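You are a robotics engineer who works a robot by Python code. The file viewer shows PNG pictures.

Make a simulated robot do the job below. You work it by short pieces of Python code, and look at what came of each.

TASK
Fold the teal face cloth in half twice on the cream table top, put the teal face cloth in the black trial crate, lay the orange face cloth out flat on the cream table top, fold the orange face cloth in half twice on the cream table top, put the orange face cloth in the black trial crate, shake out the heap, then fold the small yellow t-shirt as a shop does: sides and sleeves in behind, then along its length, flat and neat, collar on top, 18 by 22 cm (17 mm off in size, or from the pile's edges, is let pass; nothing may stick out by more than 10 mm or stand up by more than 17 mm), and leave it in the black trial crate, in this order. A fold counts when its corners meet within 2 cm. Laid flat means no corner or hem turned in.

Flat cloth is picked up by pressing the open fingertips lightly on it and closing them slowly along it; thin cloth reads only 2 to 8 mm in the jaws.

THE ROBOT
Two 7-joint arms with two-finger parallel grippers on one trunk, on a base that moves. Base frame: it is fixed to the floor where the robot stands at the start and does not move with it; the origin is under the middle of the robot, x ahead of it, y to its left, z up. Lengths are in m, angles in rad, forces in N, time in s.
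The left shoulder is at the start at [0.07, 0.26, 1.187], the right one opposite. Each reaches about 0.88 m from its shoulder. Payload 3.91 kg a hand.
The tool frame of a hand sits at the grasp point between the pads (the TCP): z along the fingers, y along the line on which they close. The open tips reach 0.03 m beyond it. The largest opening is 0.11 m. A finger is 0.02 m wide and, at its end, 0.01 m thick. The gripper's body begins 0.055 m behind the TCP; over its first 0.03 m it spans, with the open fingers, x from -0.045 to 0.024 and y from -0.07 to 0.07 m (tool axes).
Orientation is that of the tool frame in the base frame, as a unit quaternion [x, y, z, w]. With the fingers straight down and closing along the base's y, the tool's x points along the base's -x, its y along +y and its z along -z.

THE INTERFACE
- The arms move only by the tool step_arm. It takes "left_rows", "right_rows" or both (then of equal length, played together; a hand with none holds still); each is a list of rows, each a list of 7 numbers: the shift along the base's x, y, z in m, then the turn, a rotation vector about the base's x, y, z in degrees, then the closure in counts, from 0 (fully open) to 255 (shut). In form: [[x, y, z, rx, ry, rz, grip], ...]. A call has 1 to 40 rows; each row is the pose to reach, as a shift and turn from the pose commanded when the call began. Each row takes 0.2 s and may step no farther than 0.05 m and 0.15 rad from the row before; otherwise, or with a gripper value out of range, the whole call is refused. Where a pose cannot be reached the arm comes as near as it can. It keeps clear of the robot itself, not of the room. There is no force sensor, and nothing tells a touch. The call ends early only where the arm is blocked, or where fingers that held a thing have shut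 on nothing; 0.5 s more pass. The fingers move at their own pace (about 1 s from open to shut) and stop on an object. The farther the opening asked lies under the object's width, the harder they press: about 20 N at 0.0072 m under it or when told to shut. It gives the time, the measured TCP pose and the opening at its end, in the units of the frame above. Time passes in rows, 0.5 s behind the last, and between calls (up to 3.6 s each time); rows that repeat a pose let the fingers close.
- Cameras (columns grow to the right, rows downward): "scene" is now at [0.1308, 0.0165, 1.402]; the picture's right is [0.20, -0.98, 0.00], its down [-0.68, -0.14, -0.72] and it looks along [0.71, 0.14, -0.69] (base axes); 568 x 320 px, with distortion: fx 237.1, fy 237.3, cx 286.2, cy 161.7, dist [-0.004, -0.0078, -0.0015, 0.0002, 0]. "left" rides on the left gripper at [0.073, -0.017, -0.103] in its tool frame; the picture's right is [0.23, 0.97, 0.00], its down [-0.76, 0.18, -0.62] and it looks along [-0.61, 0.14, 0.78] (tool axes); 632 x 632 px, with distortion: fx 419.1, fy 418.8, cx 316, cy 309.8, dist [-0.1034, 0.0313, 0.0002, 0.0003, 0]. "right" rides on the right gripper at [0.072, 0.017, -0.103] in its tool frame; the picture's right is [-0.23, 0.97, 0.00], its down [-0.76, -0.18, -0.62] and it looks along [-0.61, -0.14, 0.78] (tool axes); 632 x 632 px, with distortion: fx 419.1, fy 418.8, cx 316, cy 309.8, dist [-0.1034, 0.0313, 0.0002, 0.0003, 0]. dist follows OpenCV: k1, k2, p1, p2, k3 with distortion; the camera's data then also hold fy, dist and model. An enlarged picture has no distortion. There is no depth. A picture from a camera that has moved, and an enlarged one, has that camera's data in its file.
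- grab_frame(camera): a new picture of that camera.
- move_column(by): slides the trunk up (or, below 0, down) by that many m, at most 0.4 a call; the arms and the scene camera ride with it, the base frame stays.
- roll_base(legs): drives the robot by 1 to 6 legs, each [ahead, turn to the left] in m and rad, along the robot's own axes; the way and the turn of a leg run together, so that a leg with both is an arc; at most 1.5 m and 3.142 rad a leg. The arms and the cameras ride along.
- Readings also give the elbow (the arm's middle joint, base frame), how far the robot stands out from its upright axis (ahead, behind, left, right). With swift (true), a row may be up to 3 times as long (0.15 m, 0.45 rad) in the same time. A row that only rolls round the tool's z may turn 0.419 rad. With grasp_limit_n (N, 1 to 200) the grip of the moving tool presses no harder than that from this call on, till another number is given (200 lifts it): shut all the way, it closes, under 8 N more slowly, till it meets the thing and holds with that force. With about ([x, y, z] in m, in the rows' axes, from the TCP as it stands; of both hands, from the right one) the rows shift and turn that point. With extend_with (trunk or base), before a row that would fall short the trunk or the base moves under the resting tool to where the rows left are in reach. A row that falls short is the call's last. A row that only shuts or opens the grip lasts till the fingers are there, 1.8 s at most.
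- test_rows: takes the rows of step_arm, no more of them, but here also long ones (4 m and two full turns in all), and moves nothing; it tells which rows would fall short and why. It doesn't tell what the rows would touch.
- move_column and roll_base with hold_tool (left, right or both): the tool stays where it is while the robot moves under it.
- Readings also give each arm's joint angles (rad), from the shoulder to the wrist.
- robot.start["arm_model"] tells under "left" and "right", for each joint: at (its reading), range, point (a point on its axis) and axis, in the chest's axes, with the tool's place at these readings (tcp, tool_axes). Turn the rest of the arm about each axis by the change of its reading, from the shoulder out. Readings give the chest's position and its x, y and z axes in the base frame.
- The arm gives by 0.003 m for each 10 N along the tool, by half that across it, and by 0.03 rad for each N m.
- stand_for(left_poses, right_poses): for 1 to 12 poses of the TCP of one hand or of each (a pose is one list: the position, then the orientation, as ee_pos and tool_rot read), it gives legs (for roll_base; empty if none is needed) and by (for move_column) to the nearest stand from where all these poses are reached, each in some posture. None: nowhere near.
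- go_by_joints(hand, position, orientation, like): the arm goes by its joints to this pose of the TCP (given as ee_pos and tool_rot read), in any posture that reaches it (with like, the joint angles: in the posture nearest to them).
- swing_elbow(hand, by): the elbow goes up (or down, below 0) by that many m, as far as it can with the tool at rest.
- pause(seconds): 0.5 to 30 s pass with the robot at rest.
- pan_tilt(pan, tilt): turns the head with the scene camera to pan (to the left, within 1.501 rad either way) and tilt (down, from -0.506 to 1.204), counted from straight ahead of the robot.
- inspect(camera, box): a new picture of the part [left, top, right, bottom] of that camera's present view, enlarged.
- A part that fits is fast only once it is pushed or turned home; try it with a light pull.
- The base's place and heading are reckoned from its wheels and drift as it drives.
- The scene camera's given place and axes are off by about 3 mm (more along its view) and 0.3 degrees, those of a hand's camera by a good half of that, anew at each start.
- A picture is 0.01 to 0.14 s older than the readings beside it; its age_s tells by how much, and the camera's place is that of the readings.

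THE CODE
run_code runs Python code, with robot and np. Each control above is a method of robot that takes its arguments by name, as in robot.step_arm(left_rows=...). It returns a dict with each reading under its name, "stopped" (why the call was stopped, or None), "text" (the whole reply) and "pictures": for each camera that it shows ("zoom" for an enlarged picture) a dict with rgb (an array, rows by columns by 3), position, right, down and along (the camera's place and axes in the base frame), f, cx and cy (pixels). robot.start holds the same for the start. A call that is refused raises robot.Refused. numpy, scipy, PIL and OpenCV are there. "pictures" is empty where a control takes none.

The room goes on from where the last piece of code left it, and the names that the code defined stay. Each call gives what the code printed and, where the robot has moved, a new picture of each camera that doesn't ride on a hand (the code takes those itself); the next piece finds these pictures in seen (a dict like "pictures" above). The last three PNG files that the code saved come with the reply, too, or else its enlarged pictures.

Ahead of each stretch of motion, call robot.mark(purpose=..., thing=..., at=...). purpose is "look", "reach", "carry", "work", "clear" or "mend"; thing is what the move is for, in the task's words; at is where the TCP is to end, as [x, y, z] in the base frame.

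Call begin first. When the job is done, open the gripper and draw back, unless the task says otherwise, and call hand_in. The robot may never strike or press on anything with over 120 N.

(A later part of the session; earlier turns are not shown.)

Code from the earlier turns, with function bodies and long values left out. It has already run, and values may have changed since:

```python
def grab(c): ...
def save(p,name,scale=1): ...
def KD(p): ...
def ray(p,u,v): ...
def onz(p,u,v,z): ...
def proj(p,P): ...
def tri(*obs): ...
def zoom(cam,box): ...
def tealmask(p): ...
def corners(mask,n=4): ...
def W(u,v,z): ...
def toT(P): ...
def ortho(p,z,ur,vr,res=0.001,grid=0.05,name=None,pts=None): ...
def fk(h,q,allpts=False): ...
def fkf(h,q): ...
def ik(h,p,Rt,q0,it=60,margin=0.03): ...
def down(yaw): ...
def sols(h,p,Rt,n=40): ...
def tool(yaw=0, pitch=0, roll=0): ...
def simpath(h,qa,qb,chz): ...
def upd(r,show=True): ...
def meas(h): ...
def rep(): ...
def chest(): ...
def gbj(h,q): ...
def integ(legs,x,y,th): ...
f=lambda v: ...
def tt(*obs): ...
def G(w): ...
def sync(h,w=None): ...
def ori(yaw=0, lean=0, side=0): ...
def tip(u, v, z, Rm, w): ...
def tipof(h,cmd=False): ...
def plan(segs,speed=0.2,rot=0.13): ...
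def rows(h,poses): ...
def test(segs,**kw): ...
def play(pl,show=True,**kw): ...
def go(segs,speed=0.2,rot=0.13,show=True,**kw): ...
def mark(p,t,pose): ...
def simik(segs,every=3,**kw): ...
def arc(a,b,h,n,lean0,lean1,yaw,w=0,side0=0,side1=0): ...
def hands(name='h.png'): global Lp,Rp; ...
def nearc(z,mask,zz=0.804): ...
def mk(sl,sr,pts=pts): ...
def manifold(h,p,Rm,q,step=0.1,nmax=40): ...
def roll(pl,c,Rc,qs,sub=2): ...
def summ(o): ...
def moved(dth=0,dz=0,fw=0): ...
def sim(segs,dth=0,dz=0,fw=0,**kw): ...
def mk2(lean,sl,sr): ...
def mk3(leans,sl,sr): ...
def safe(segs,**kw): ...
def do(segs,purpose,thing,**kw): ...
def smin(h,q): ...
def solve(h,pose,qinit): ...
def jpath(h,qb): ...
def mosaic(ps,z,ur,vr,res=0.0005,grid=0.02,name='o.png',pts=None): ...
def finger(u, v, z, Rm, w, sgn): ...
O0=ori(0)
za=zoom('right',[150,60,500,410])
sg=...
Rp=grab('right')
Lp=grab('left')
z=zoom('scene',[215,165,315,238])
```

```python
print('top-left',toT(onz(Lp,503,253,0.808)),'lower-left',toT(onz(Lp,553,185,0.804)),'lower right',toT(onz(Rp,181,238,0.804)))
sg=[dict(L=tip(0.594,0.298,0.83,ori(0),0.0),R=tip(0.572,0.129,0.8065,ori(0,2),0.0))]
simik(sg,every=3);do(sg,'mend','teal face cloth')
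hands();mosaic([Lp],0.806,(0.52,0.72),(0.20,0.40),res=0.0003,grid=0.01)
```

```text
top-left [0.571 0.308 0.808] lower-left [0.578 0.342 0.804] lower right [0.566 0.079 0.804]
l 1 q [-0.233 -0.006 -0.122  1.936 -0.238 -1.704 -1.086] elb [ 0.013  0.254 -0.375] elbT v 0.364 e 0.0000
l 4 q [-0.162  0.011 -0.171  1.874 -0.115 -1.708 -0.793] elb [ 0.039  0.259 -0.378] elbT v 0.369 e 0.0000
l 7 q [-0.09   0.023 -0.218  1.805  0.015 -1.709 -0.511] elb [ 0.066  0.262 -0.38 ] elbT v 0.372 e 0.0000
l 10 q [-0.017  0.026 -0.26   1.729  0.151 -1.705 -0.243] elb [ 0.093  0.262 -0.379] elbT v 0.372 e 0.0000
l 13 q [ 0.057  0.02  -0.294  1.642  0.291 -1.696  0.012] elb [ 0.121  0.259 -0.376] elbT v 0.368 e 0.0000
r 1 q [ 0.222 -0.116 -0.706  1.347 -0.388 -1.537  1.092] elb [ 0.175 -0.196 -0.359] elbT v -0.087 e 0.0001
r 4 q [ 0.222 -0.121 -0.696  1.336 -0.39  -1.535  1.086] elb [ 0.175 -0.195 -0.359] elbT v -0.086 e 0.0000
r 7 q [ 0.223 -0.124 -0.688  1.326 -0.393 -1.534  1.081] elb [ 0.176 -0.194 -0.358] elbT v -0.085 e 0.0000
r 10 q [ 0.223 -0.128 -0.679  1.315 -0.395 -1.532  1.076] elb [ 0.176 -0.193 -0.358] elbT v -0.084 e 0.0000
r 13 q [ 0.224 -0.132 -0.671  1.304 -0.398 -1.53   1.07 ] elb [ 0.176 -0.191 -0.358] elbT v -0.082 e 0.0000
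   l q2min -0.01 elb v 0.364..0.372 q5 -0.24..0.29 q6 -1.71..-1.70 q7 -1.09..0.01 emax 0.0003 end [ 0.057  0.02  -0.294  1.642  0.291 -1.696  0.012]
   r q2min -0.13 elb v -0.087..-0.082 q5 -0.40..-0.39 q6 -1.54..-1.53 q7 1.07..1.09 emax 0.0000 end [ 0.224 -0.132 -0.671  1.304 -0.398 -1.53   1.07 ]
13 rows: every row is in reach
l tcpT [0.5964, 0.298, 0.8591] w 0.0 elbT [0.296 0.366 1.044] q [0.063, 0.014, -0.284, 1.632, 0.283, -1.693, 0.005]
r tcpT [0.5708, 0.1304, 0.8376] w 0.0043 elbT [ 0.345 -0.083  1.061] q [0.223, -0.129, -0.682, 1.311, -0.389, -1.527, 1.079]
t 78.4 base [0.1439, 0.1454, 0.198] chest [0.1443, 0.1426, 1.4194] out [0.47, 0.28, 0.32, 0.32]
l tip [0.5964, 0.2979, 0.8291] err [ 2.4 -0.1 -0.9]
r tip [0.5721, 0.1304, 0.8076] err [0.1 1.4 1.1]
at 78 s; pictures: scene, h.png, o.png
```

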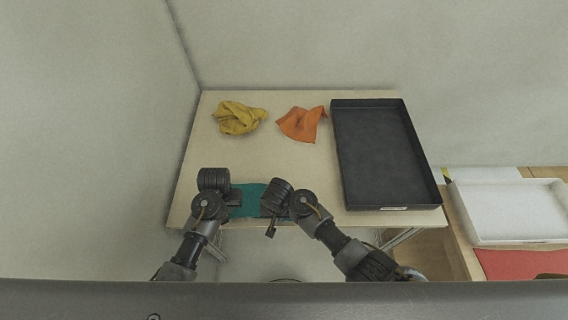

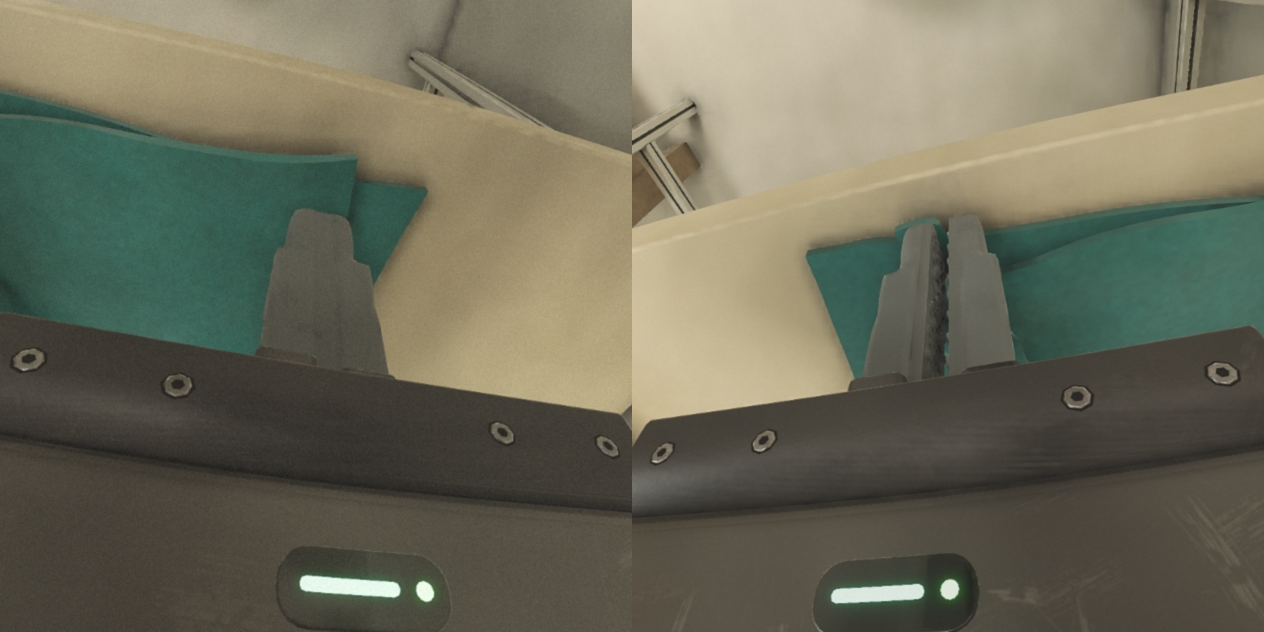

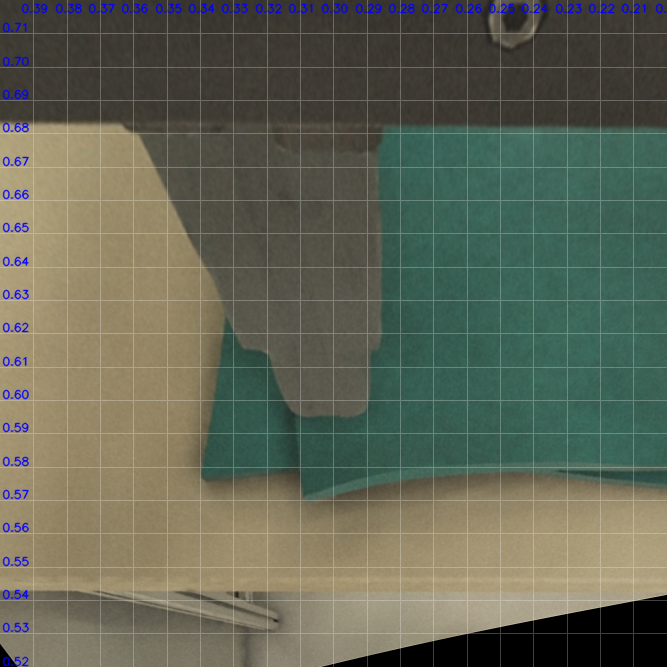

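```python
sync('left')
sg=[dict(L=tip(0.591,0.295,0.8065,ori(0),0.0),R=tip(0.572,0.129,0.8052,ori(0,2),0.0),v=0.06),dict(L=tip(0.597,0.327,0.8065,ori(0),0.0),v=0.04)]
do(sg,'mend','teal face cloth')
hands();mosaic([Lp],0.806,(0.52,0.72),(0.20,0.40),res=0.0003,grid=0.01)
```

```text
l q2min 0.00 elb v 0.361..0.365 q5 0.26..0.28 q6 -1.66..-1.62 q7 -0.07..0.01 emax 0.0003 end [ 0.048  0.004 -0.182  1.571  0.257 -1.619 -0.067]
   r q2min -0.13 elb v -0.082..-0.082 q5 -0.40..-0.39 q6 -1.53..-1.53 q7 1.07..1.07 emax 0.0000 end [ 0.225 -0.131 -0.673  1.298 -0.395 -1.525  1.069]
7 rows: every row is in reach
l tcpT [0.5965, 0.3261, 0.8371] w 0.0 elbT [0.29  0.364 1.043] q [0.047, -0.002, -0.173, 1.573, 0.255, -1.621, -0.068]
r tcpT [0.5708, 0.1308, 0.837] w 0.0043 elbT [ 0.345 -0.083  1.061] q [0.225, -0.129, -0.684, 1.307, -0.387, -1.522, 1.079]
t 80.2 base [0.1439, 0.1454, 0.198] chest [0.1439, 0.1424, 1.4194] out [0.47, 0.28, 0.32, 0.32]
l tip [0.5964, 0.326, 0.8071] err [-0.6 -1.   0.6]
r tip [0.5721, 0.1309, 0.807] err [0.1 1.9 1.8]
at 80 s; pictures: scene, h.png, o.png
```

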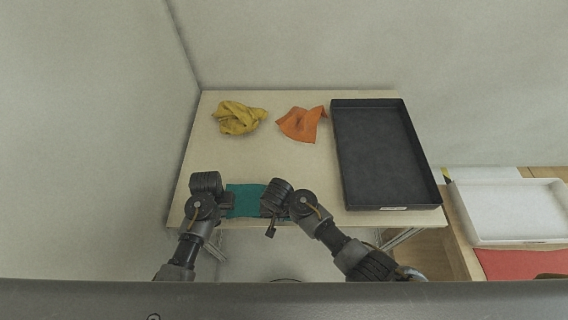

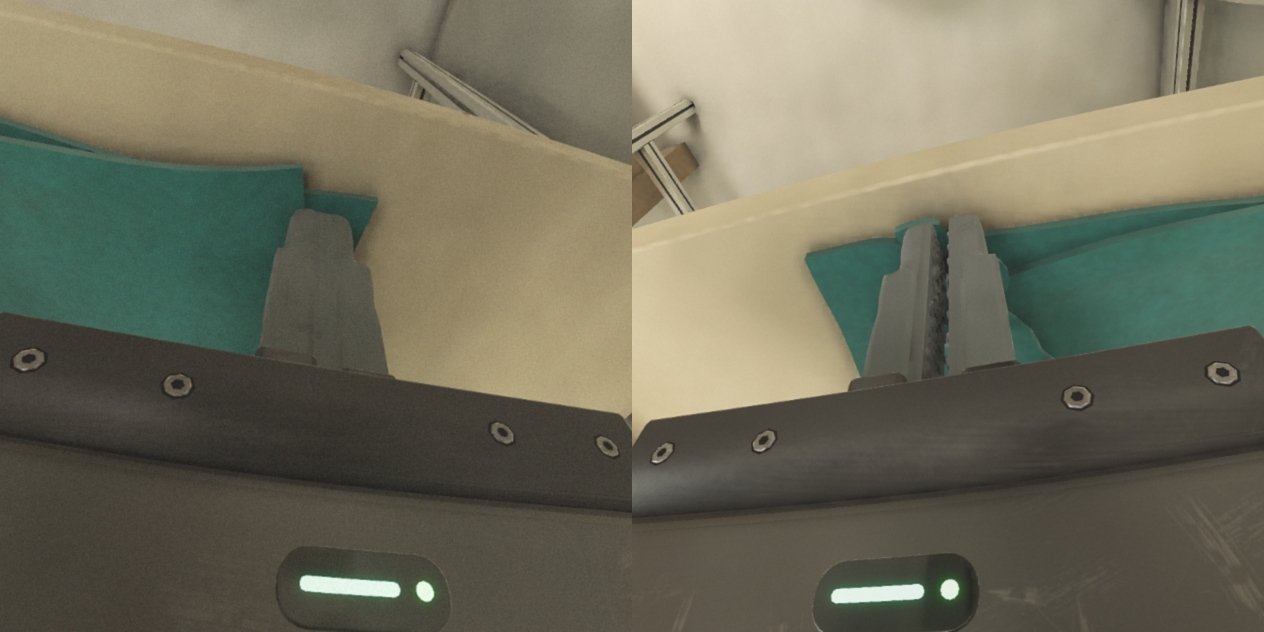

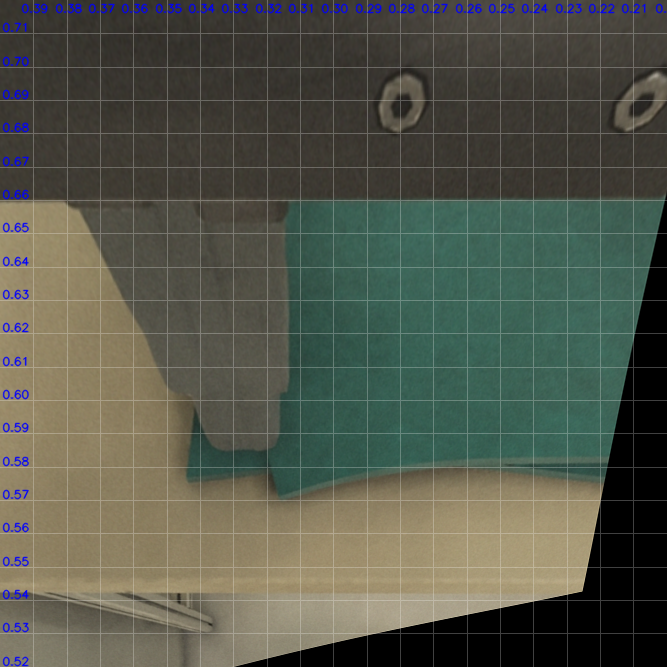

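```python
A=ori(0,0,-4);print(toT(A[:,1]))
sg=[dict(L=tip(0.595,0.322,0.82,ori(0),0.0),v=0.08),dict(L=finger(0.59,0.289,0.82,A,0.037,-1),n=3),dict(L=finger(0.589,0.289,0.8062,A,0.037,-1),v=0.05)]
print('outer z',toT(sg[-1]['L'][0]+0.03*A[:,2]+0.0185*A[:,1]))
do(sg,'mend','teal face cloth')
Lp=grab('left');za=zoom('left',[170,80,470,380]);save(np.hstack([Lp['rgb'],za['rgb']]),'h.png')
p,Rm=meas('left');print('inner',toT(p+0.03*Rm[:,2]-0.0185*Rm[:,1]).round(4),'outer',toT(p+0.03*Rm[:,2]+0.0185*Rm[:,1]).round(4).tolist())
```

```text
[ 0.     0.998 -0.07 ]
outer z [0.589 0.326 0.804]
   l q2min -0.06 elb v 0.342..0.369 q5 0.24..0.26 q6 -1.66..-1.61 q7 -0.12..-0.05 emax 0.0002 end [ 0.022 -0.063 -0.111  1.586  0.245 -1.608 -0.124]
6 rows: every row is in reach
l tcpT [0.5887, 0.3092, 0.836] w 0.0369 elbT [0.281 0.341 1.043] q [0.019, -0.065, -0.108, 1.592, 0.243, -1.609, -0.119]
r tcpT [0.5709, 0.1307, 0.837] w 0.0043 elbT [ 0.345 -0.083  1.062] q [0.225, -0.127, -0.686, 1.307, -0.387, -1.522, 1.079]
t 81.9 base [0.1439, 0.1454, 0.198] chest [0.1439, 0.1424, 1.4195] out [0.46, 0.28, 0.32, 0.32]
l tip [0.5888, 0.307, 0.8061] err [-0.2 -0.4  1.2]
inner [0.589 0.289 0.807] outer [0.5887, 0.3255, 0.8048]
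at 82 s; pictures: scene, h.png
```

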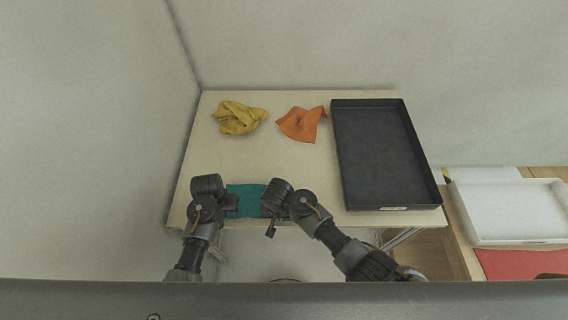

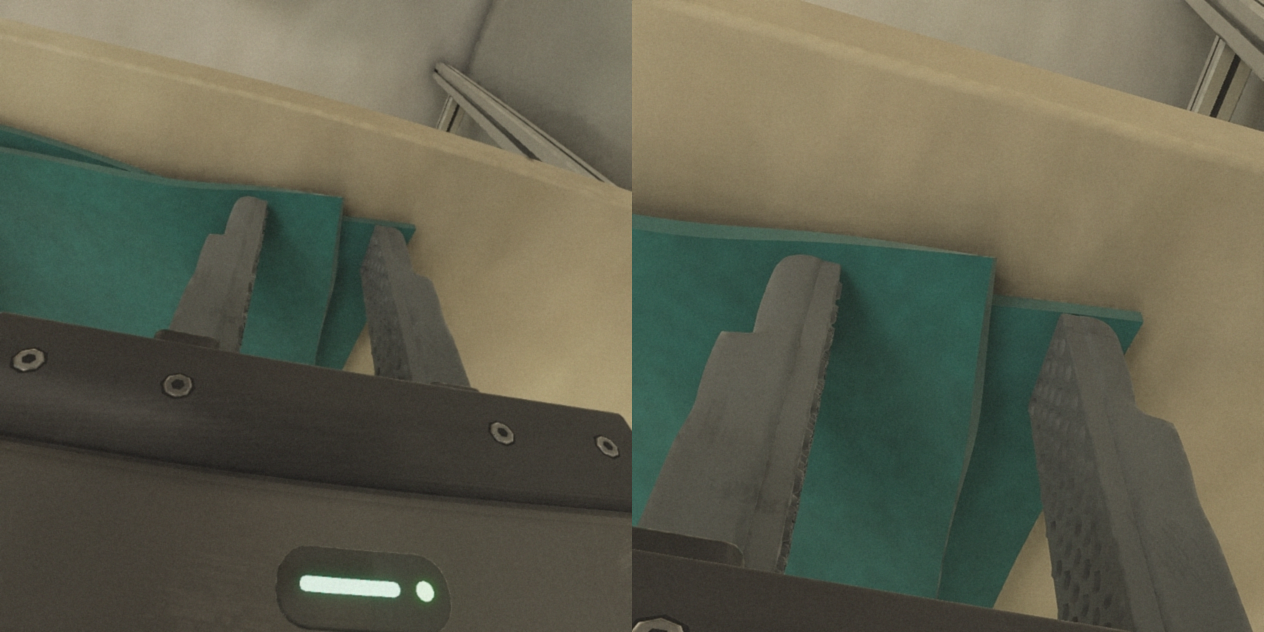

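```python
P1=finger(0.589,0.289,0.8062,A,0.006,-1);P1[2]=0
sg=[dict(L=P1,n=5),dict(L=P1,n=2),dict(L=tip(0.591,0.294,0.83,ori(0,0,-2),0),v=0.06)]
do(sg,'mend','teal face cloth')
Lp=grab('left');za=zoom('left',[170,80,470,380]);save(np.hstack([Lp['rgb'],za['rgb']]),'h.png')
```

```text
l q2min -0.07 elb v 0.340..0.358 q5 0.24..0.27 q6 -1.69..-1.61 q7 -0.11..-0.02 emax 0.0000 end [ 0.041 -0.012 -0.241  1.651  0.275 -1.69  -0.023]
10 rows: every row is in reach
l tcpT [0.5907, 0.2945, 0.8604] w 0.0031 elbT [0.287 0.357 1.043] q [0.037, -0.012, -0.241, 1.658, 0.274, -1.689, -0.017]
r tcpT [0.5709, 0.1307, 0.837] w 0.0043 elbT [ 0.345 -0.083  1.061] q [0.225, -0.129, -0.684, 1.309, -0.387, -1.524, 1.079]
t 84.5 base [0.1439, 0.1454, 0.198] chest [0.1441, 0.1425, 1.4194] out [0.46, 0.28, 0.32, 0.32]
l tip [0.5908, 0.2933, 0.8304] err [-0.2 -0.7  0.4]
at 85 s; pictures: scene, h.png
```

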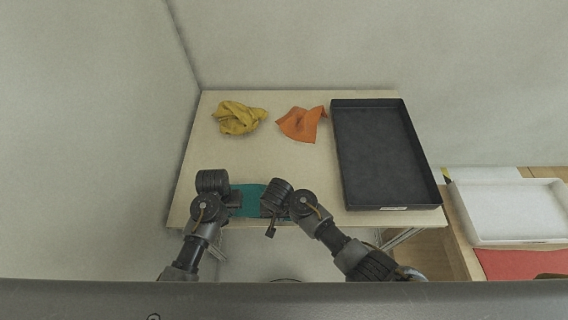

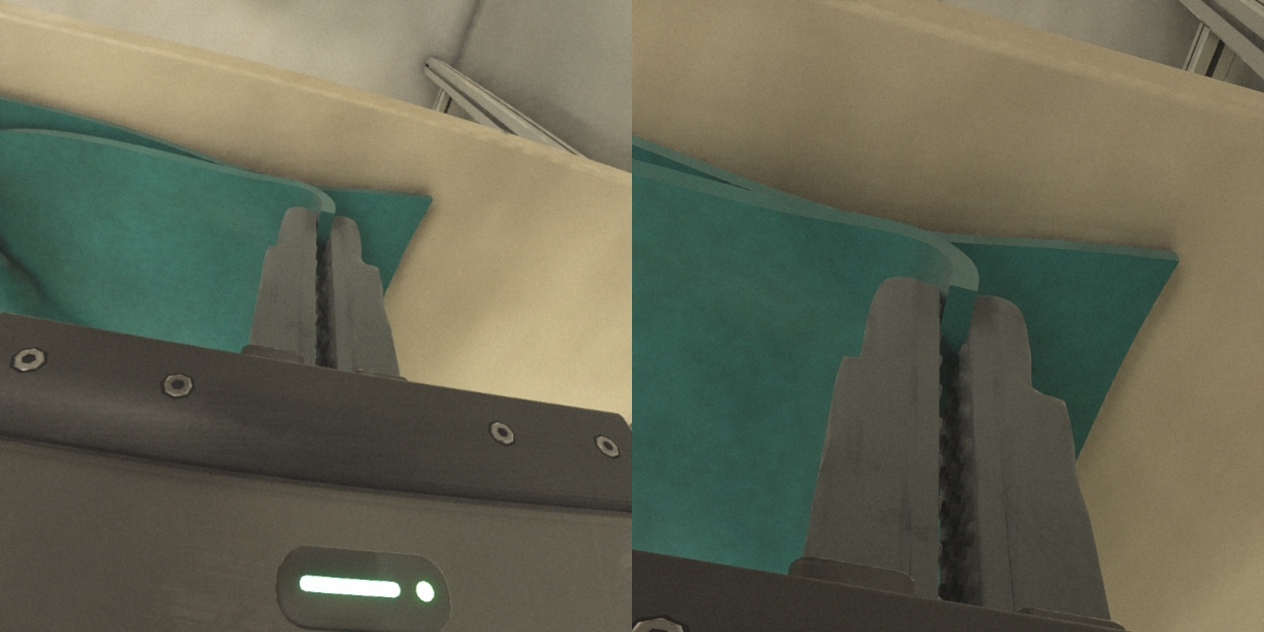

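```python
print(toT(onz(Lp,432,197,0.804)))
sg=[dict(L=tip(0.615,0.303,0.862,ori(0,8,0),0),R=tip(0.60,0.127,0.862,ori(0,10),0)),
    dict(L=tip(0.628,0.316,0.872,ori(0,10,0),0),R=tip(0.612,0.119,0.872,ori(0,12),0),n=2),
    dict(L=tip(0.606,0.318,0.845,ori(0,6,0),0),R=tip(0.588,0.121,0.845,ori(0,8),0)),
    dict(L=tip(0.595,0.318,0.812,ori(0,0,0),0),R=tip(0.576,0.122,0.811,ori(0,2),0))]
do(sg,'mend','teal face cloth',speed=0.09)
hands();z=zoom('scene',[215,165,315,238]);save(z,'z.png',1.5)
```

```text
[0.573 0.337 0.804]
   l q2min 0.00 elb v 0.363..0.384 q5 0.26..0.28 q6 -1.68..-1.64 q7 -0.04..0.05 emax 0.0002 end [ 0.046  0.008 -0.213  1.591  0.262 -1.637 -0.041]
   r q2min -0.13 elb v -0.105..-0.084 q5 -0.40..-0.39 q6 -1.61..-1.55 q7 1.05..1.11 emax 0.0001 end [ 0.219 -0.129 -0.643  1.324 -0.404 -1.547  1.05 ]
10 rows: every row is in reach
l tcpT [0.595, 0.3178, 0.8422] w 0.0031 elbT [0.289 0.366 1.043] q [0.044, 0.009, -0.213, 1.595, 0.258, -1.632, -0.031]
r tcpT [0.5739, 0.1234, 0.8415] w 0.0043 elbT [ 0.342 -0.085  1.06 ] q [0.216, -0.126, -0.658, 1.333, -0.377, -1.545, 1.037]
t 87.0 base [0.1439, 0.1454, 0.198] chest [0.144, 0.1426, 1.4195] out [0.47, 0.28, 0.32, 0.32]
l tip [0.5952, 0.3178, 0.8122] err [ 0.2 -0.2  0.2]
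r tip [0.5751, 0.1235, 0.8115] err [-0.9  1.5  0.5]
at 87 s; pictures: scene, h.png, z.png
```

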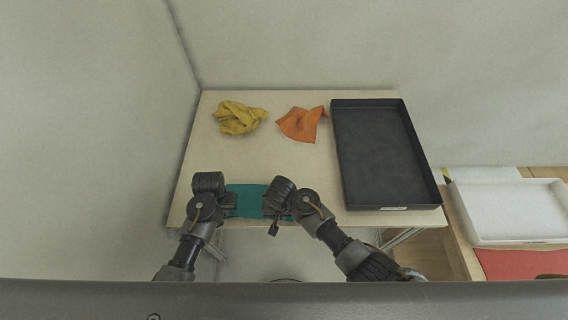

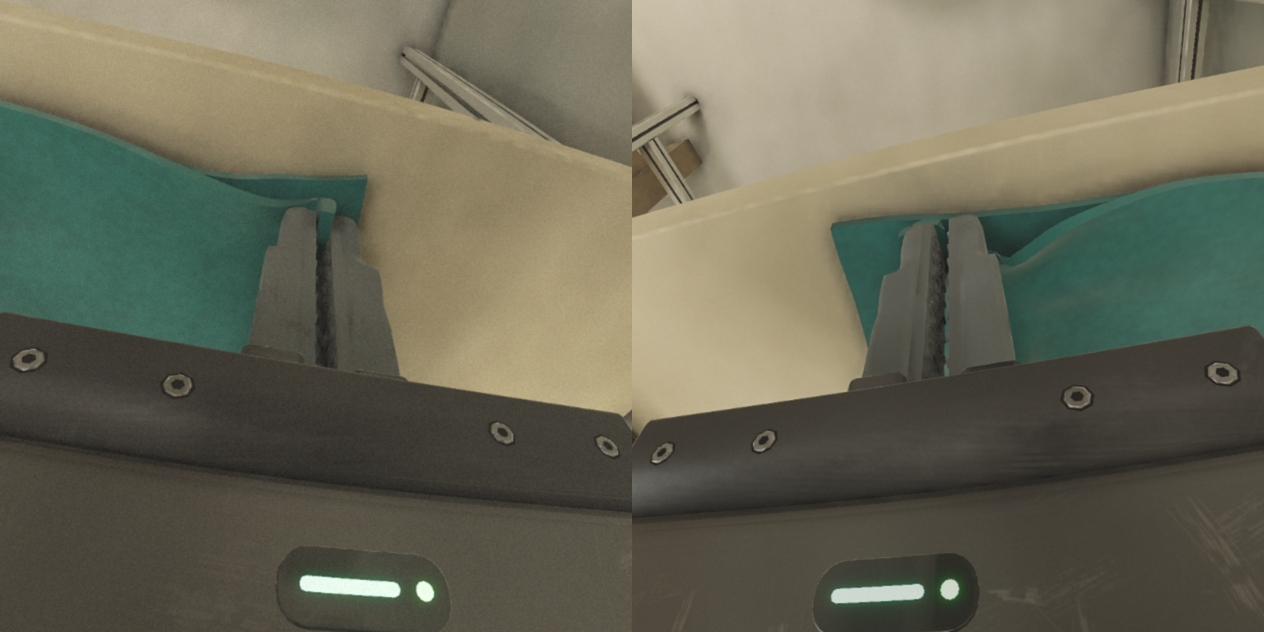

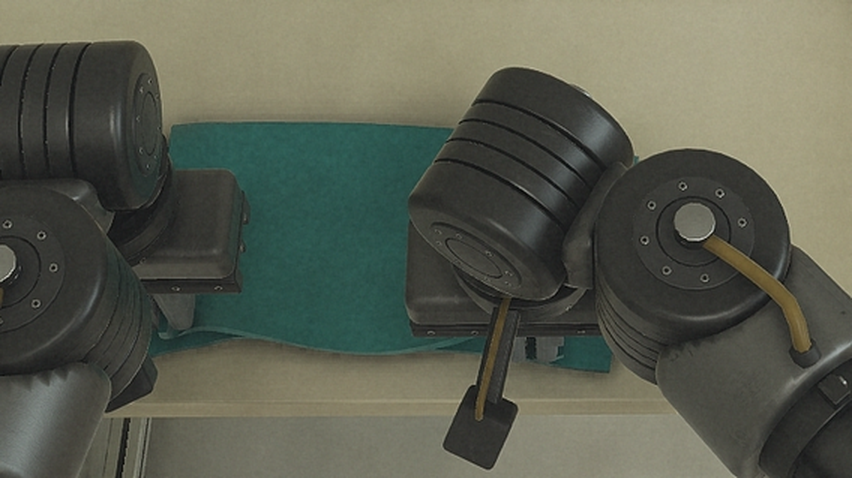

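```python
a=toT(onz(Lp,367,176,0.804));b=toT(onz(Rp,200,224,0.804));print(a,b)
ul=a[0]+0.018;vl=a[1]-0.022;ur=b[0]+0.0095;vr=b[1]+0.043
sg=[dict(L=tip(ul,vl,0.810,O0,0),R=tip(ur,vr,0.8095,O0,0),v=0.04),
    dict(L=tip(ul,vl+0.02,0.811,O0,0.045),R=tip(ur,vr-0.022,0.8105,O0,0.048),n=5),
    dict(L=tip(ul,vl+0.022,0.84,O0,0.045),R=tip(ur,vr-0.024,0.84,O0,0.048),v=0.1)]
do(sg,'clear','teal face cloth')
hands();mosaic([Lp,Rp],0.806,(0.52,0.74),(0.02,0.40))
```

```text
[0.57  0.331 0.804] [0.563 0.082 0.804]
   l q2min 0.01 elb v 0.365..0.377 q5 0.25..0.26 q6 -1.73..-1.63 q7 -0.06..-0.01 emax 0.0001 end [ 0.027  0.036 -0.202  1.707  0.255 -1.732 -0.042]
   r q2min -0.15 elb v -0.087..-0.076 q5 -0.44..-0.39 q6 -1.69..-1.56 q7 0.96..1.02 emax 0.0001 end [ 0.163 -0.151 -0.513  1.46  -0.438 -1.688  0.957]
9 rows: every row is in reach
l tcpT [0.5877, 0.3312, 0.8704] w 0.045 elbT [0.282 0.378 1.042] q [0.023, 0.038, -0.204, 1.716, 0.255, -1.731, -0.035]
r tcpT [0.5719, 0.1022, 0.87] w 0.0477 elbT [ 0.323 -0.082  1.056] q [0.159, -0.141, -0.555, 1.475, -0.318, -1.684, 0.88]
t 91.3 base [0.1439, 0.1454, 0.198] chest [0.1446, 0.1425, 1.4192] out [0.46, 0.28, 0.32, 0.32]
l tip [0.5879, 0.3312, 0.8404] err [ 0.  -0.2  0.4]
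r tip [0.5721, 0.1022, 0.84] err [-0.1  1.2  0. ]
at 91 s; pictures: scene, h.png, o.png
```

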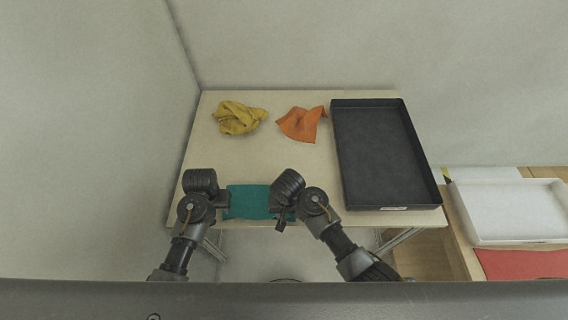

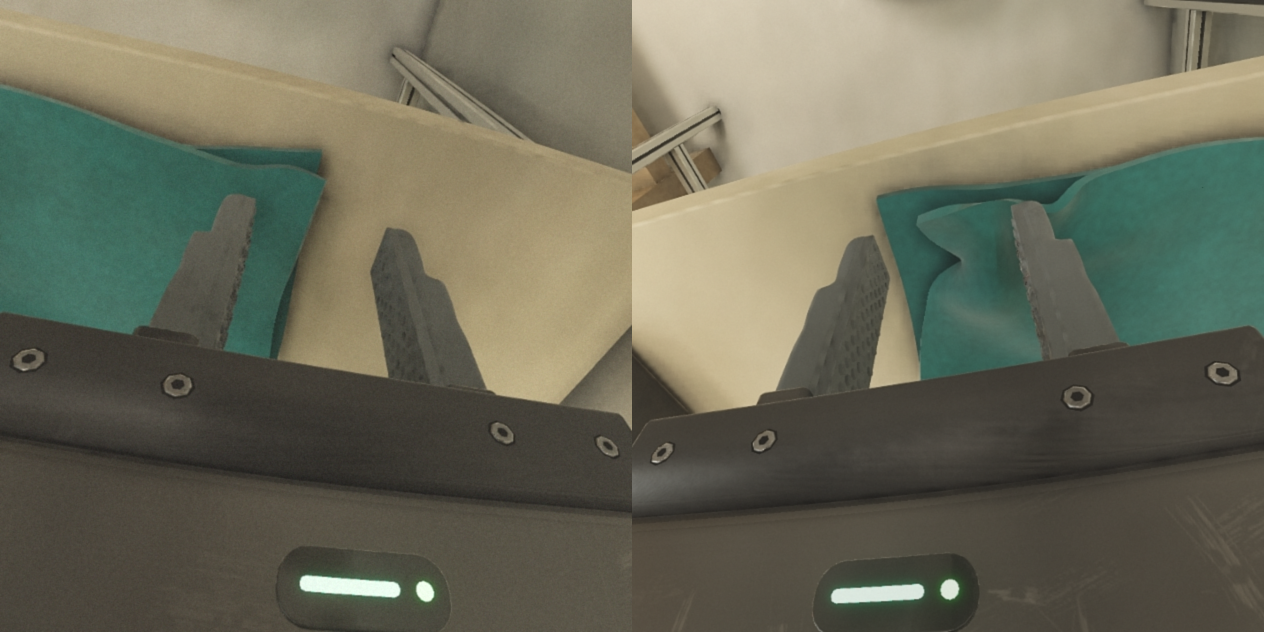

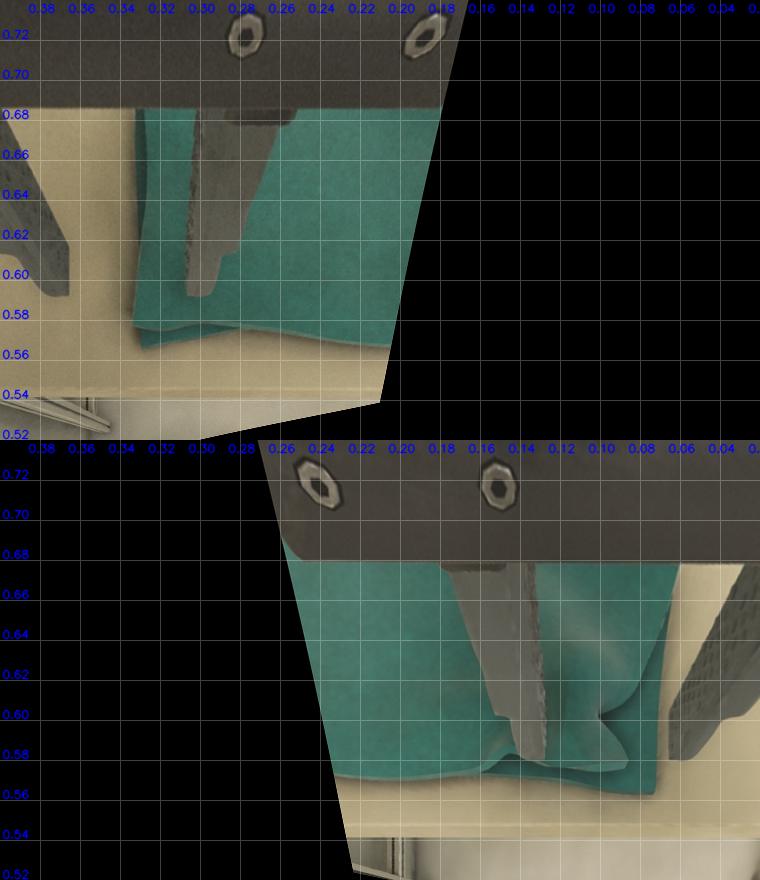

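```python
B=ori(0,0,4)
sg=[dict(R=finger(0.584,0.114,0.825,B,0.037,1),n=2),dict(R=finger(0.584,0.114,0.8064,B,0.037,1),v=0.05)]
do(sg,'mend','teal face cloth')
Rp=grab('right');za=zoom('right',[170,80,470,380]);save(np.hstack([Rp['rgb'],za['rgb']]),'h.png')
p,Rm=meas('right');print('inner',toT(p+0.03*Rm[:,2]+0.0185*Rm[:,1]).round(4).tolist(),'outer',toT(p+0.03*Rm[:,2]-0.0185*Rm[:,1]).round(4).tolist())
```

```text
r q2min -0.15 elb v -0.085..-0.080 q5 -0.34..-0.33 q6 -1.64..-1.53 q7 0.80..0.84 emax 0.0003 end [ 0.161 -0.139 -0.471  1.36  -0.333 -1.532  0.811]
4 rows: right hand would fall short: row 2 (row 2: the arm would meet the robot's body; short by 0.011 m and 0.035 rad; another posture of the arm reaches the last pose; with extend_with the robot looks for a place from which the rows are in reach)
NOT MOVED
inner [0.5721, 0.1207, 0.84] outer [0.572, 0.0837, 0.84]
at 91 s; pictures: scene, h.png
```

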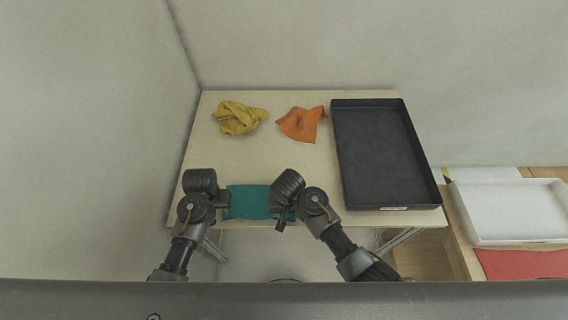

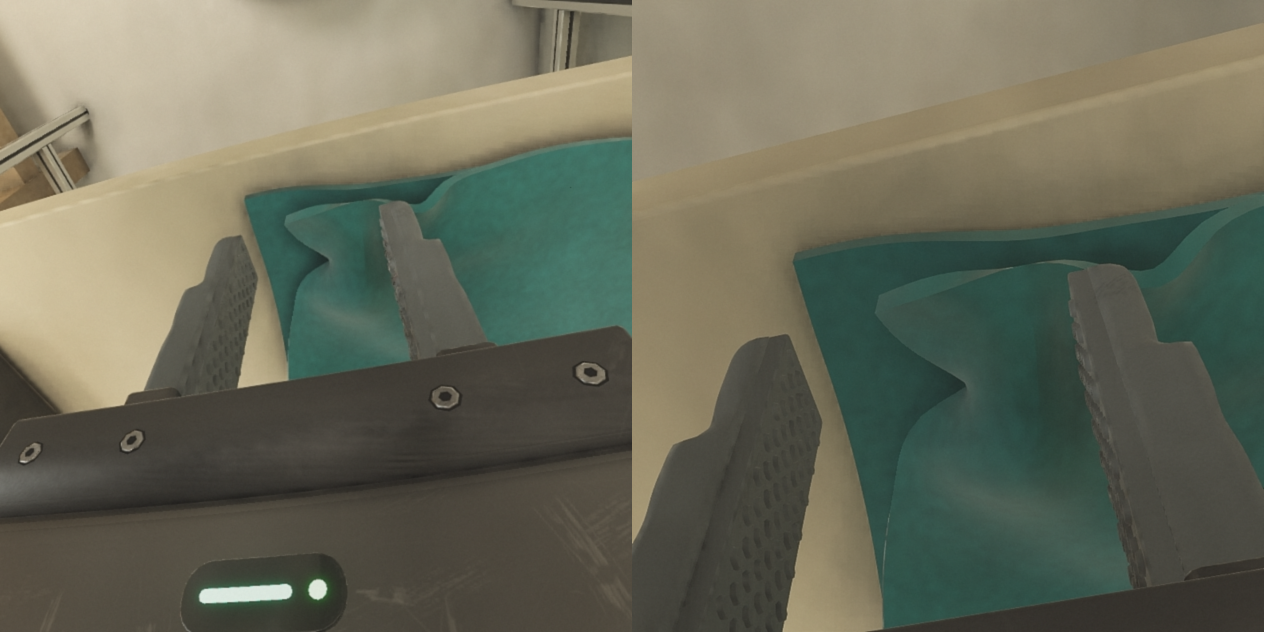

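```python
B=ori(0,8,3)
sg=[dict(R=finger(0.580,0.116,0.84,B,0.04,1),n=2),dict(R=finger(0.584,0.114,0.8078,B,0.037,1),v=0.05)]
do(sg,'mend','teal face cloth')
Rp=grab('right');za=zoom('right',[170,80,470,380]);save(np.hstack([Rp['rgb'],za['rgb']]),'h.png')
p,Rm=meas('right');print('inner',toT(p+0.03*Rm[:,2]+0.0185*Rm[:,1]).round(4).tolist(),'outer',toT(p+0.03*Rm[:,2]-0.0185*Rm[:,1]).round(4).tolist())
```

```text
r q2min -0.10 elb v -0.121..-0.097 q5 -0.32..-0.29 q6 -1.62..-1.45 q7 0.90..0.96 emax 0.0002 end [ 0.164 -0.028 -0.677  1.446 -0.285 -1.445  0.96 ]
6 rows: every row is in reach
l tcpT [0.5878, 0.3311, 0.8701] w 0.045 elbT [0.282 0.377 1.042] q [0.023, 0.037, -0.202, 1.714, 0.255, -1.73, -0.035]
r tcpT [0.5796, 0.0949, 0.8372] w 0.0369 elbT [ 0.324 -0.122  1.051] q [0.168, -0.024, -0.693, 1.449, -0.271, -1.445, 0.96]
t 93.2 base [0.1439, 0.1454, 0.198] chest [0.1446, 0.1425, 1.4192] out [0.46, 0.28, 0.32, 0.33]
r tip [0.584, 0.0963, 0.8076] err [-0.   0.8  0.7]
inner [0.584, 0.1148, 0.8084] outer [0.584, 0.0778, 0.8067]
at 93 s; pictures: scene, h.png
```

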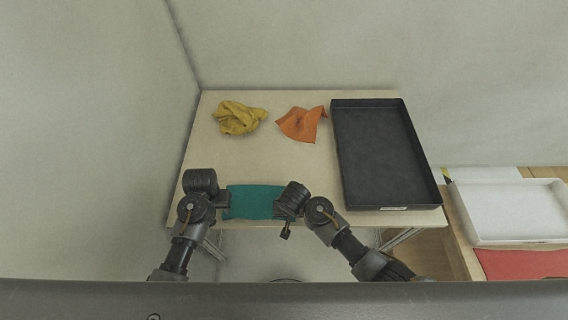

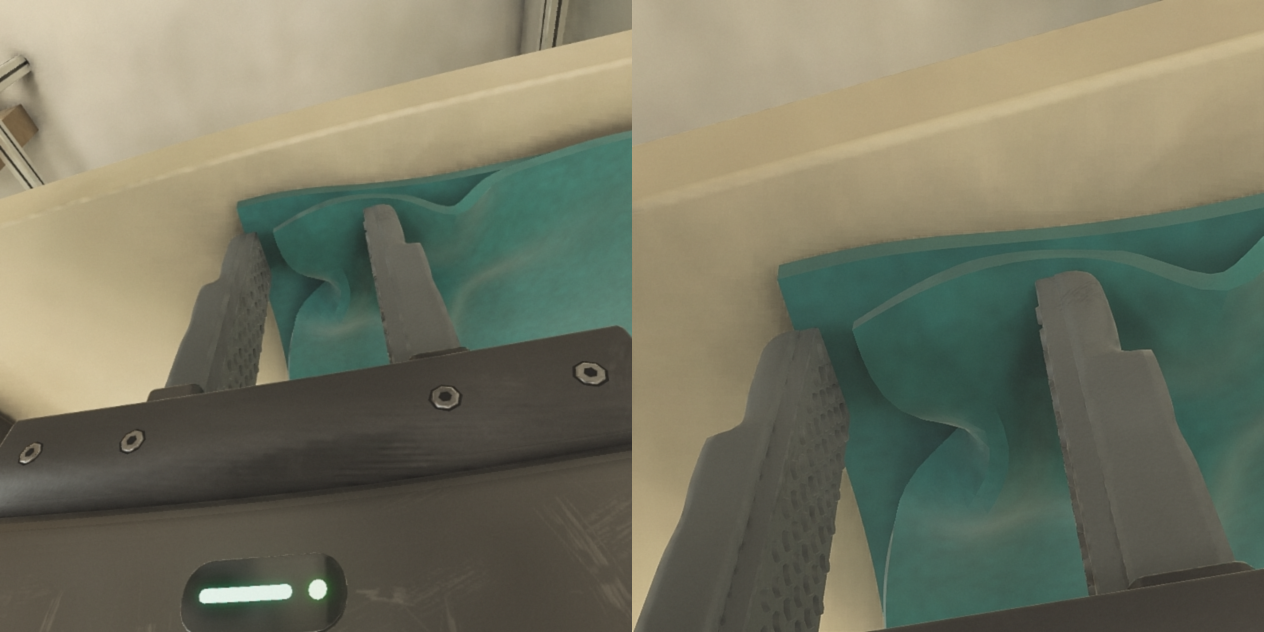

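```python
P1=finger(0.584,0.114,0.8082,B,0.005,1);P1[2]=0
B0=ori(0,8,0)
sg=[dict(R=P1,n=5),dict(R=P1,n=2),dict(R=tip(0.586,0.110,0.835,B0,0),v=0.07),dict(R=tip(0.574,0.098,0.826,B0,0),v=0.05),dict(R=tip(0.571,0.098,0.812,B0,0),v=0.05)]
do(sg,'mend','teal face cloth')
Rp=grab('right');za=zoom('right',[170,80,470,380]);save(np.hstack([Rp['rgb'],za['rgb']]),'h.png')
```

```text
r q2min -0.06 elb v -0.124..-0.109 q5 -0.27..-0.25 q6 -1.57..-1.44 q7 0.96..1.00 emax 0.0003 end [ 0.175 -0.014 -0.765  1.473 -0.246 -1.506  1.002]
13 rows: every row is in reach
l tcpT [0.5879, 0.3311, 0.8702] w 0.045 elbT [0.282 0.377 1.042] q [0.023, 0.037, -0.202, 1.714, 0.255, -1.73, -0.035]
r tcpT [0.5671, 0.0991, 0.8419] w 0.0047 elbT [ 0.327 -0.124  1.051] q [0.178, -0.012, -0.777, 1.473, -0.23, -1.503, 0.998]
t 96.2 base [0.1439, 0.1454, 0.198] chest [0.1447, 0.1425, 1.4192] out [0.46, 0.28, 0.32, 0.33]
r tip [0.5715, 0.0991, 0.8122] err [0.5 1.1 0.2]
at 96 s; pictures: scene, h.png
```

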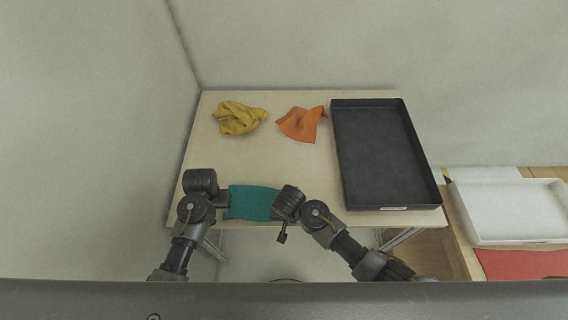

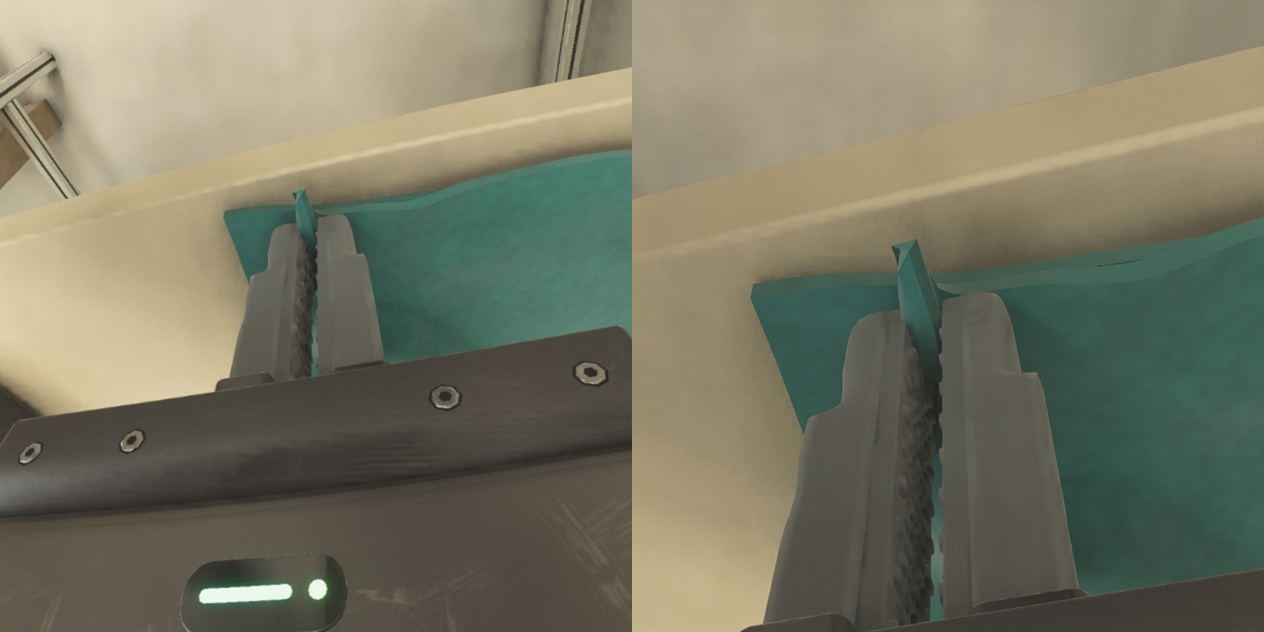

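```python
sg=[dict(R=tip(0.571,0.081,0.8125,B0,0.042),n=5),dict(R=tip(0.571,0.078,0.84,B0,0.045),v=0.1),dict(R=tip(0.56,0.03,0.87,ori(0,12,0),0.06))]
do(sg,'clear','teal face cloth')
hands();z=zoom('scene',[215,165,315,238]);mosaic([Rp,z],0.806,(0.52,0.74),(0.02,0.40))
```

```text
r q2min -0.01 elb v -0.166..-0.126 q5 -0.29..-0.24 q6 -1.65..-1.51 q7 0.91..0.99 emax 0.0000 end [ 0.044  0.089 -0.62   1.835 -0.293 -1.652  0.908]
9 rows: every row is in reach
l tcpT [0.5878, 0.3312, 0.8701] w 0.045 elbT [0.282 0.377 1.042] q [0.023, 0.037, -0.204, 1.714, 0.255, -1.73, -0.035]
r tcpT [0.5533, 0.0311, 0.8996] w 0.0601 elbT [ 0.279 -0.167  1.042] q [0.044, 0.091, -0.627, 1.838, -0.276, -1.648, 0.899]
t 98.5 base [0.1439, 0.1454, 0.198] chest [0.1446, 0.1428, 1.4192] out [0.46, 0.28, 0.32, 0.35]
r tip [0.5597, 0.0312, 0.8703] err [-0.3  1.2  0.3]
at 99 s; pictures: scene, h.png, o.png
```

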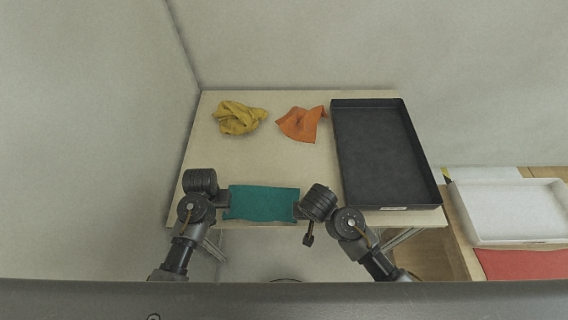

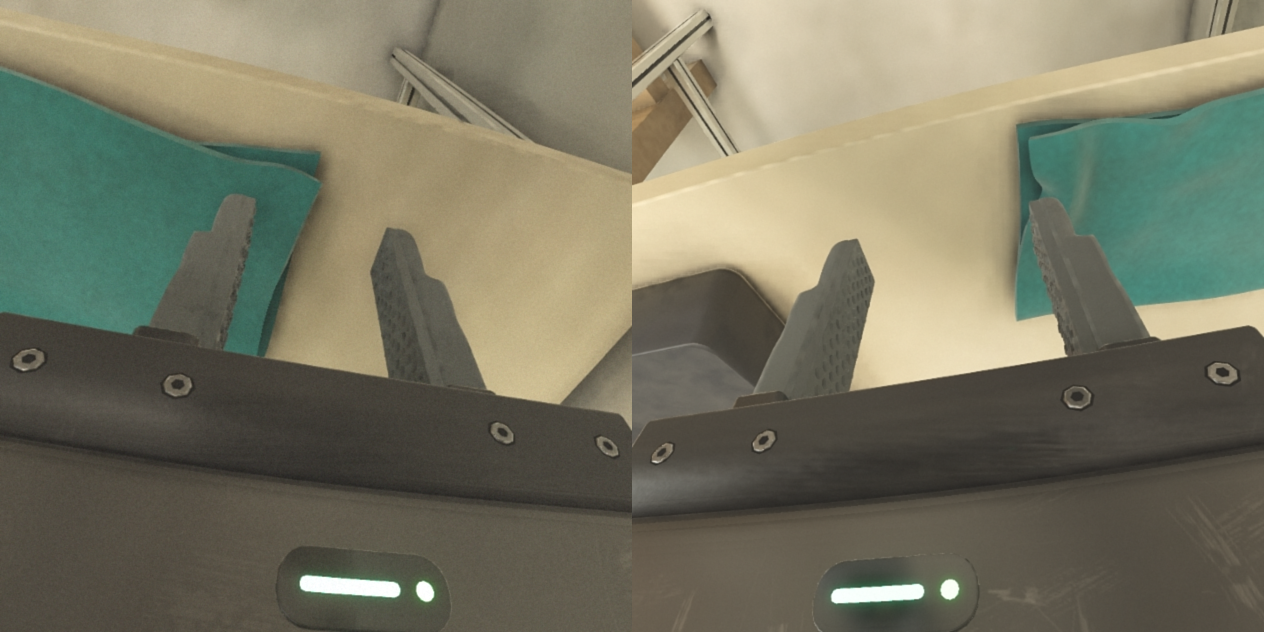

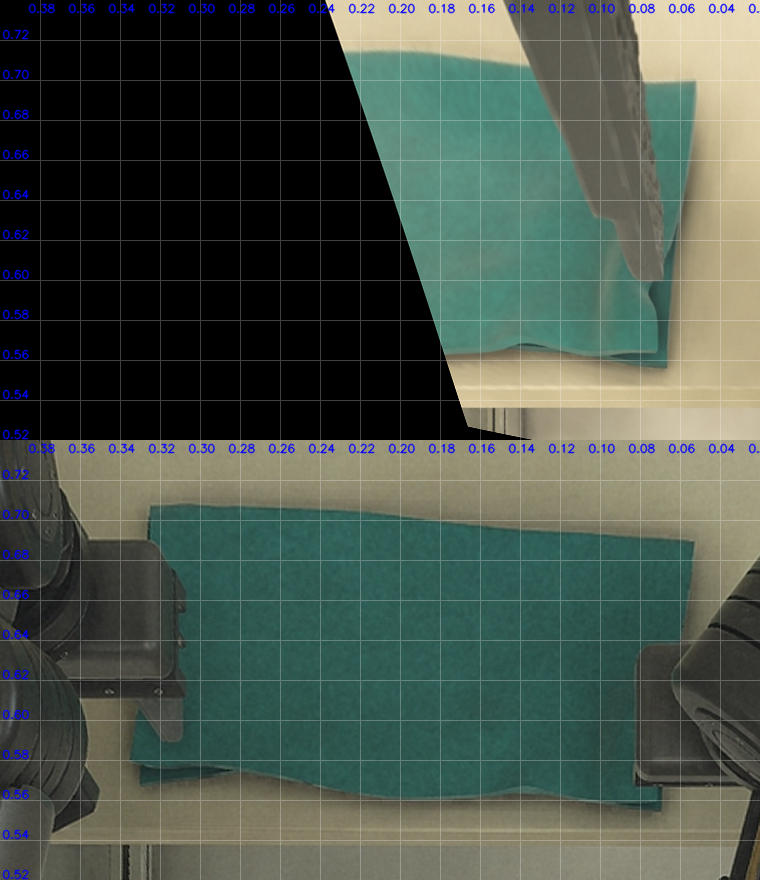

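```python
def fold2(u0,v0,u1,v1,zend,side0,side1,yaw1,lean=8,h=0.09,n=10):
    out=[]
    for i in range(1,n+1):
        t=np.pi*i/n;k=(1-np.cos(t))/2
        out.append(tip(u0+(u1-u0)*k,v0+(v1-v0)*k,0.808+(zend-0.808)*k+h*np.sin(t),ori(yaw1*k,lean*min(1,i/3),side0+(side1-side0)*i/n),0))
    return out
A=ori(0,0,-9)
hov=[dict(L=finger(0.626,0.303,0.835,A,0.04,-1),R=tip(0.57,-0.16,0.905,ori(0,12,0),0.06))]
for s1,lean in((20,8),(30,8),(30,15),(35,0),(20,18)):
    sg=hov+[dict(L=p) for p in fold2(0.626,0.307,0.613,0.092,0.826,-9,s1,-5,lean)]
    print(s1,lean);safe(sg)
```

```text
20 8
   l q2min -0.20 elb v 0.267..0.387 q5 0.22..0.31 q6 -1.86..-1.65 q7 -0.27..0.70 emax 0.0001 end [ 0.446 -0.197 -1.116  1.053  0.256 -1.675  0.701]
   r q2min -0.10 elb v -0.170..-0.117 q5 -0.30..-0.27 q6 -1.73..-1.66 q7 0.06..0.77 emax 0.0002 end [-0.107 -0.102  0.173  2.049 -0.268 -1.725  0.06 ]
15 rows: left hand would fall short: row 15 (row 15: the arm would meet the robot's body; short by 0.025 m and 0.052 rad; the last pose is in reach with the trunk moved by -0.25 m; with extend_with the robot looks for a place from which the rows are in reach)
30 8
   l q2min -0.30 elb v 0.229..0.398 q5 0.22..0.32 q6 -1.92..-1.65 q7 -0.27..0.77 emax 0.0002 end [ 0.515 -0.3   -1.207  0.817  0.224 -1.71   0.77 ]
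   r q2min -0.10 elb v -0.170..-0.117 q5 -0.30..-0.27 q6 -1.73..-1.66 q7 0.06..0.77 emax 0.0002 end [-0.107 -0.102  0.173  2.049 -0.268 -1.725  0.06 ]
15 rows: left hand would fall short: row 14, 15 (row 14: the arm would meet the robot's body; short by 0.012 m and 0.017 rad; no clear posture reaches the last pose from here; with extend_with the robot looks for a place from which the rows are in reach)
30 15
   l q2min -0.25 elb v 0.247..0.428 q5 0.22..0.37 q6 -1.87..-1.61 q7 -0.27..0.82 emax 0.0002 end [ 0.512 -0.245 -1.349  0.919  0.257 -1.703  0.823]
   r q2min -0.10 elb v -0.170..-0.117 q5 -0.30..-0.27 q6 -1.73..-1.66 q7 0.06..0.77 emax 0.0002 end [-0.107 -0.102  0.173  2.049 -0.268 -1.725  0.06 ]
15 rows: left hand would fall short: row 15 (row 15: the arm would meet the robot's body; short by 0.023 m and 0.052 rad; no clear posture reaches the last pose from here; it does with the base -0.1 m ahead and 0.0 to the left and the trunk moved by -0.15; with extend_with the robot looks for a place from which the rows are in reach)
35 0
   l q2min -0.37 elb v 0.206..0.376 q5 -0.09..0.29 q6 -1.98..-1.69 q7 -0.27..0.98 emax 0.0103 end [ 0.568 -0.371 -1.039  0.639 -0.092 -1.727  0.981]
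   r q2min -0.10 elb v -0.170..-0.117 q5 -0.30..-0.27 q6 -1.73..-1.66 q7 0.06..0.77 emax 0.0002 end [-0.107 -0.102  0.173  2.049 -0.268 -1.725  0.06 ]
15 rows: left hand would fall short: row 13, 14, 15 (row 13: the arm would meet the robot's body; short by 0.011 m and 0.017 rad; no clear posture reaches the last pose from here; it does with the tool turned by [-0.524, -0.07, 0.017] rad about the base axes; with extend_with the robot looks for a place from which the rows are in reach)
20 18
   l q2min -0.13 elb v 0.291..0.432 q5 0.22..0.41 q6 -1.77..-1.55 q7 -0.27..0.79 emax 0.0002 end [ 0.466 -0.126 -1.334  1.15   0.338 -1.632  0.786]
   r q2min -0.10 elb v -0.170..-0.117 q5 -0.30..-0.27 q6 -1.73..-1.66 q7 0.06..0.77 emax 0.0002 end [-0.107 -0.102  0.173  2.049 -0.268 -1.725  0.06 ]
15 rows: every row is in reach
at 99 s; pictures: scene
```

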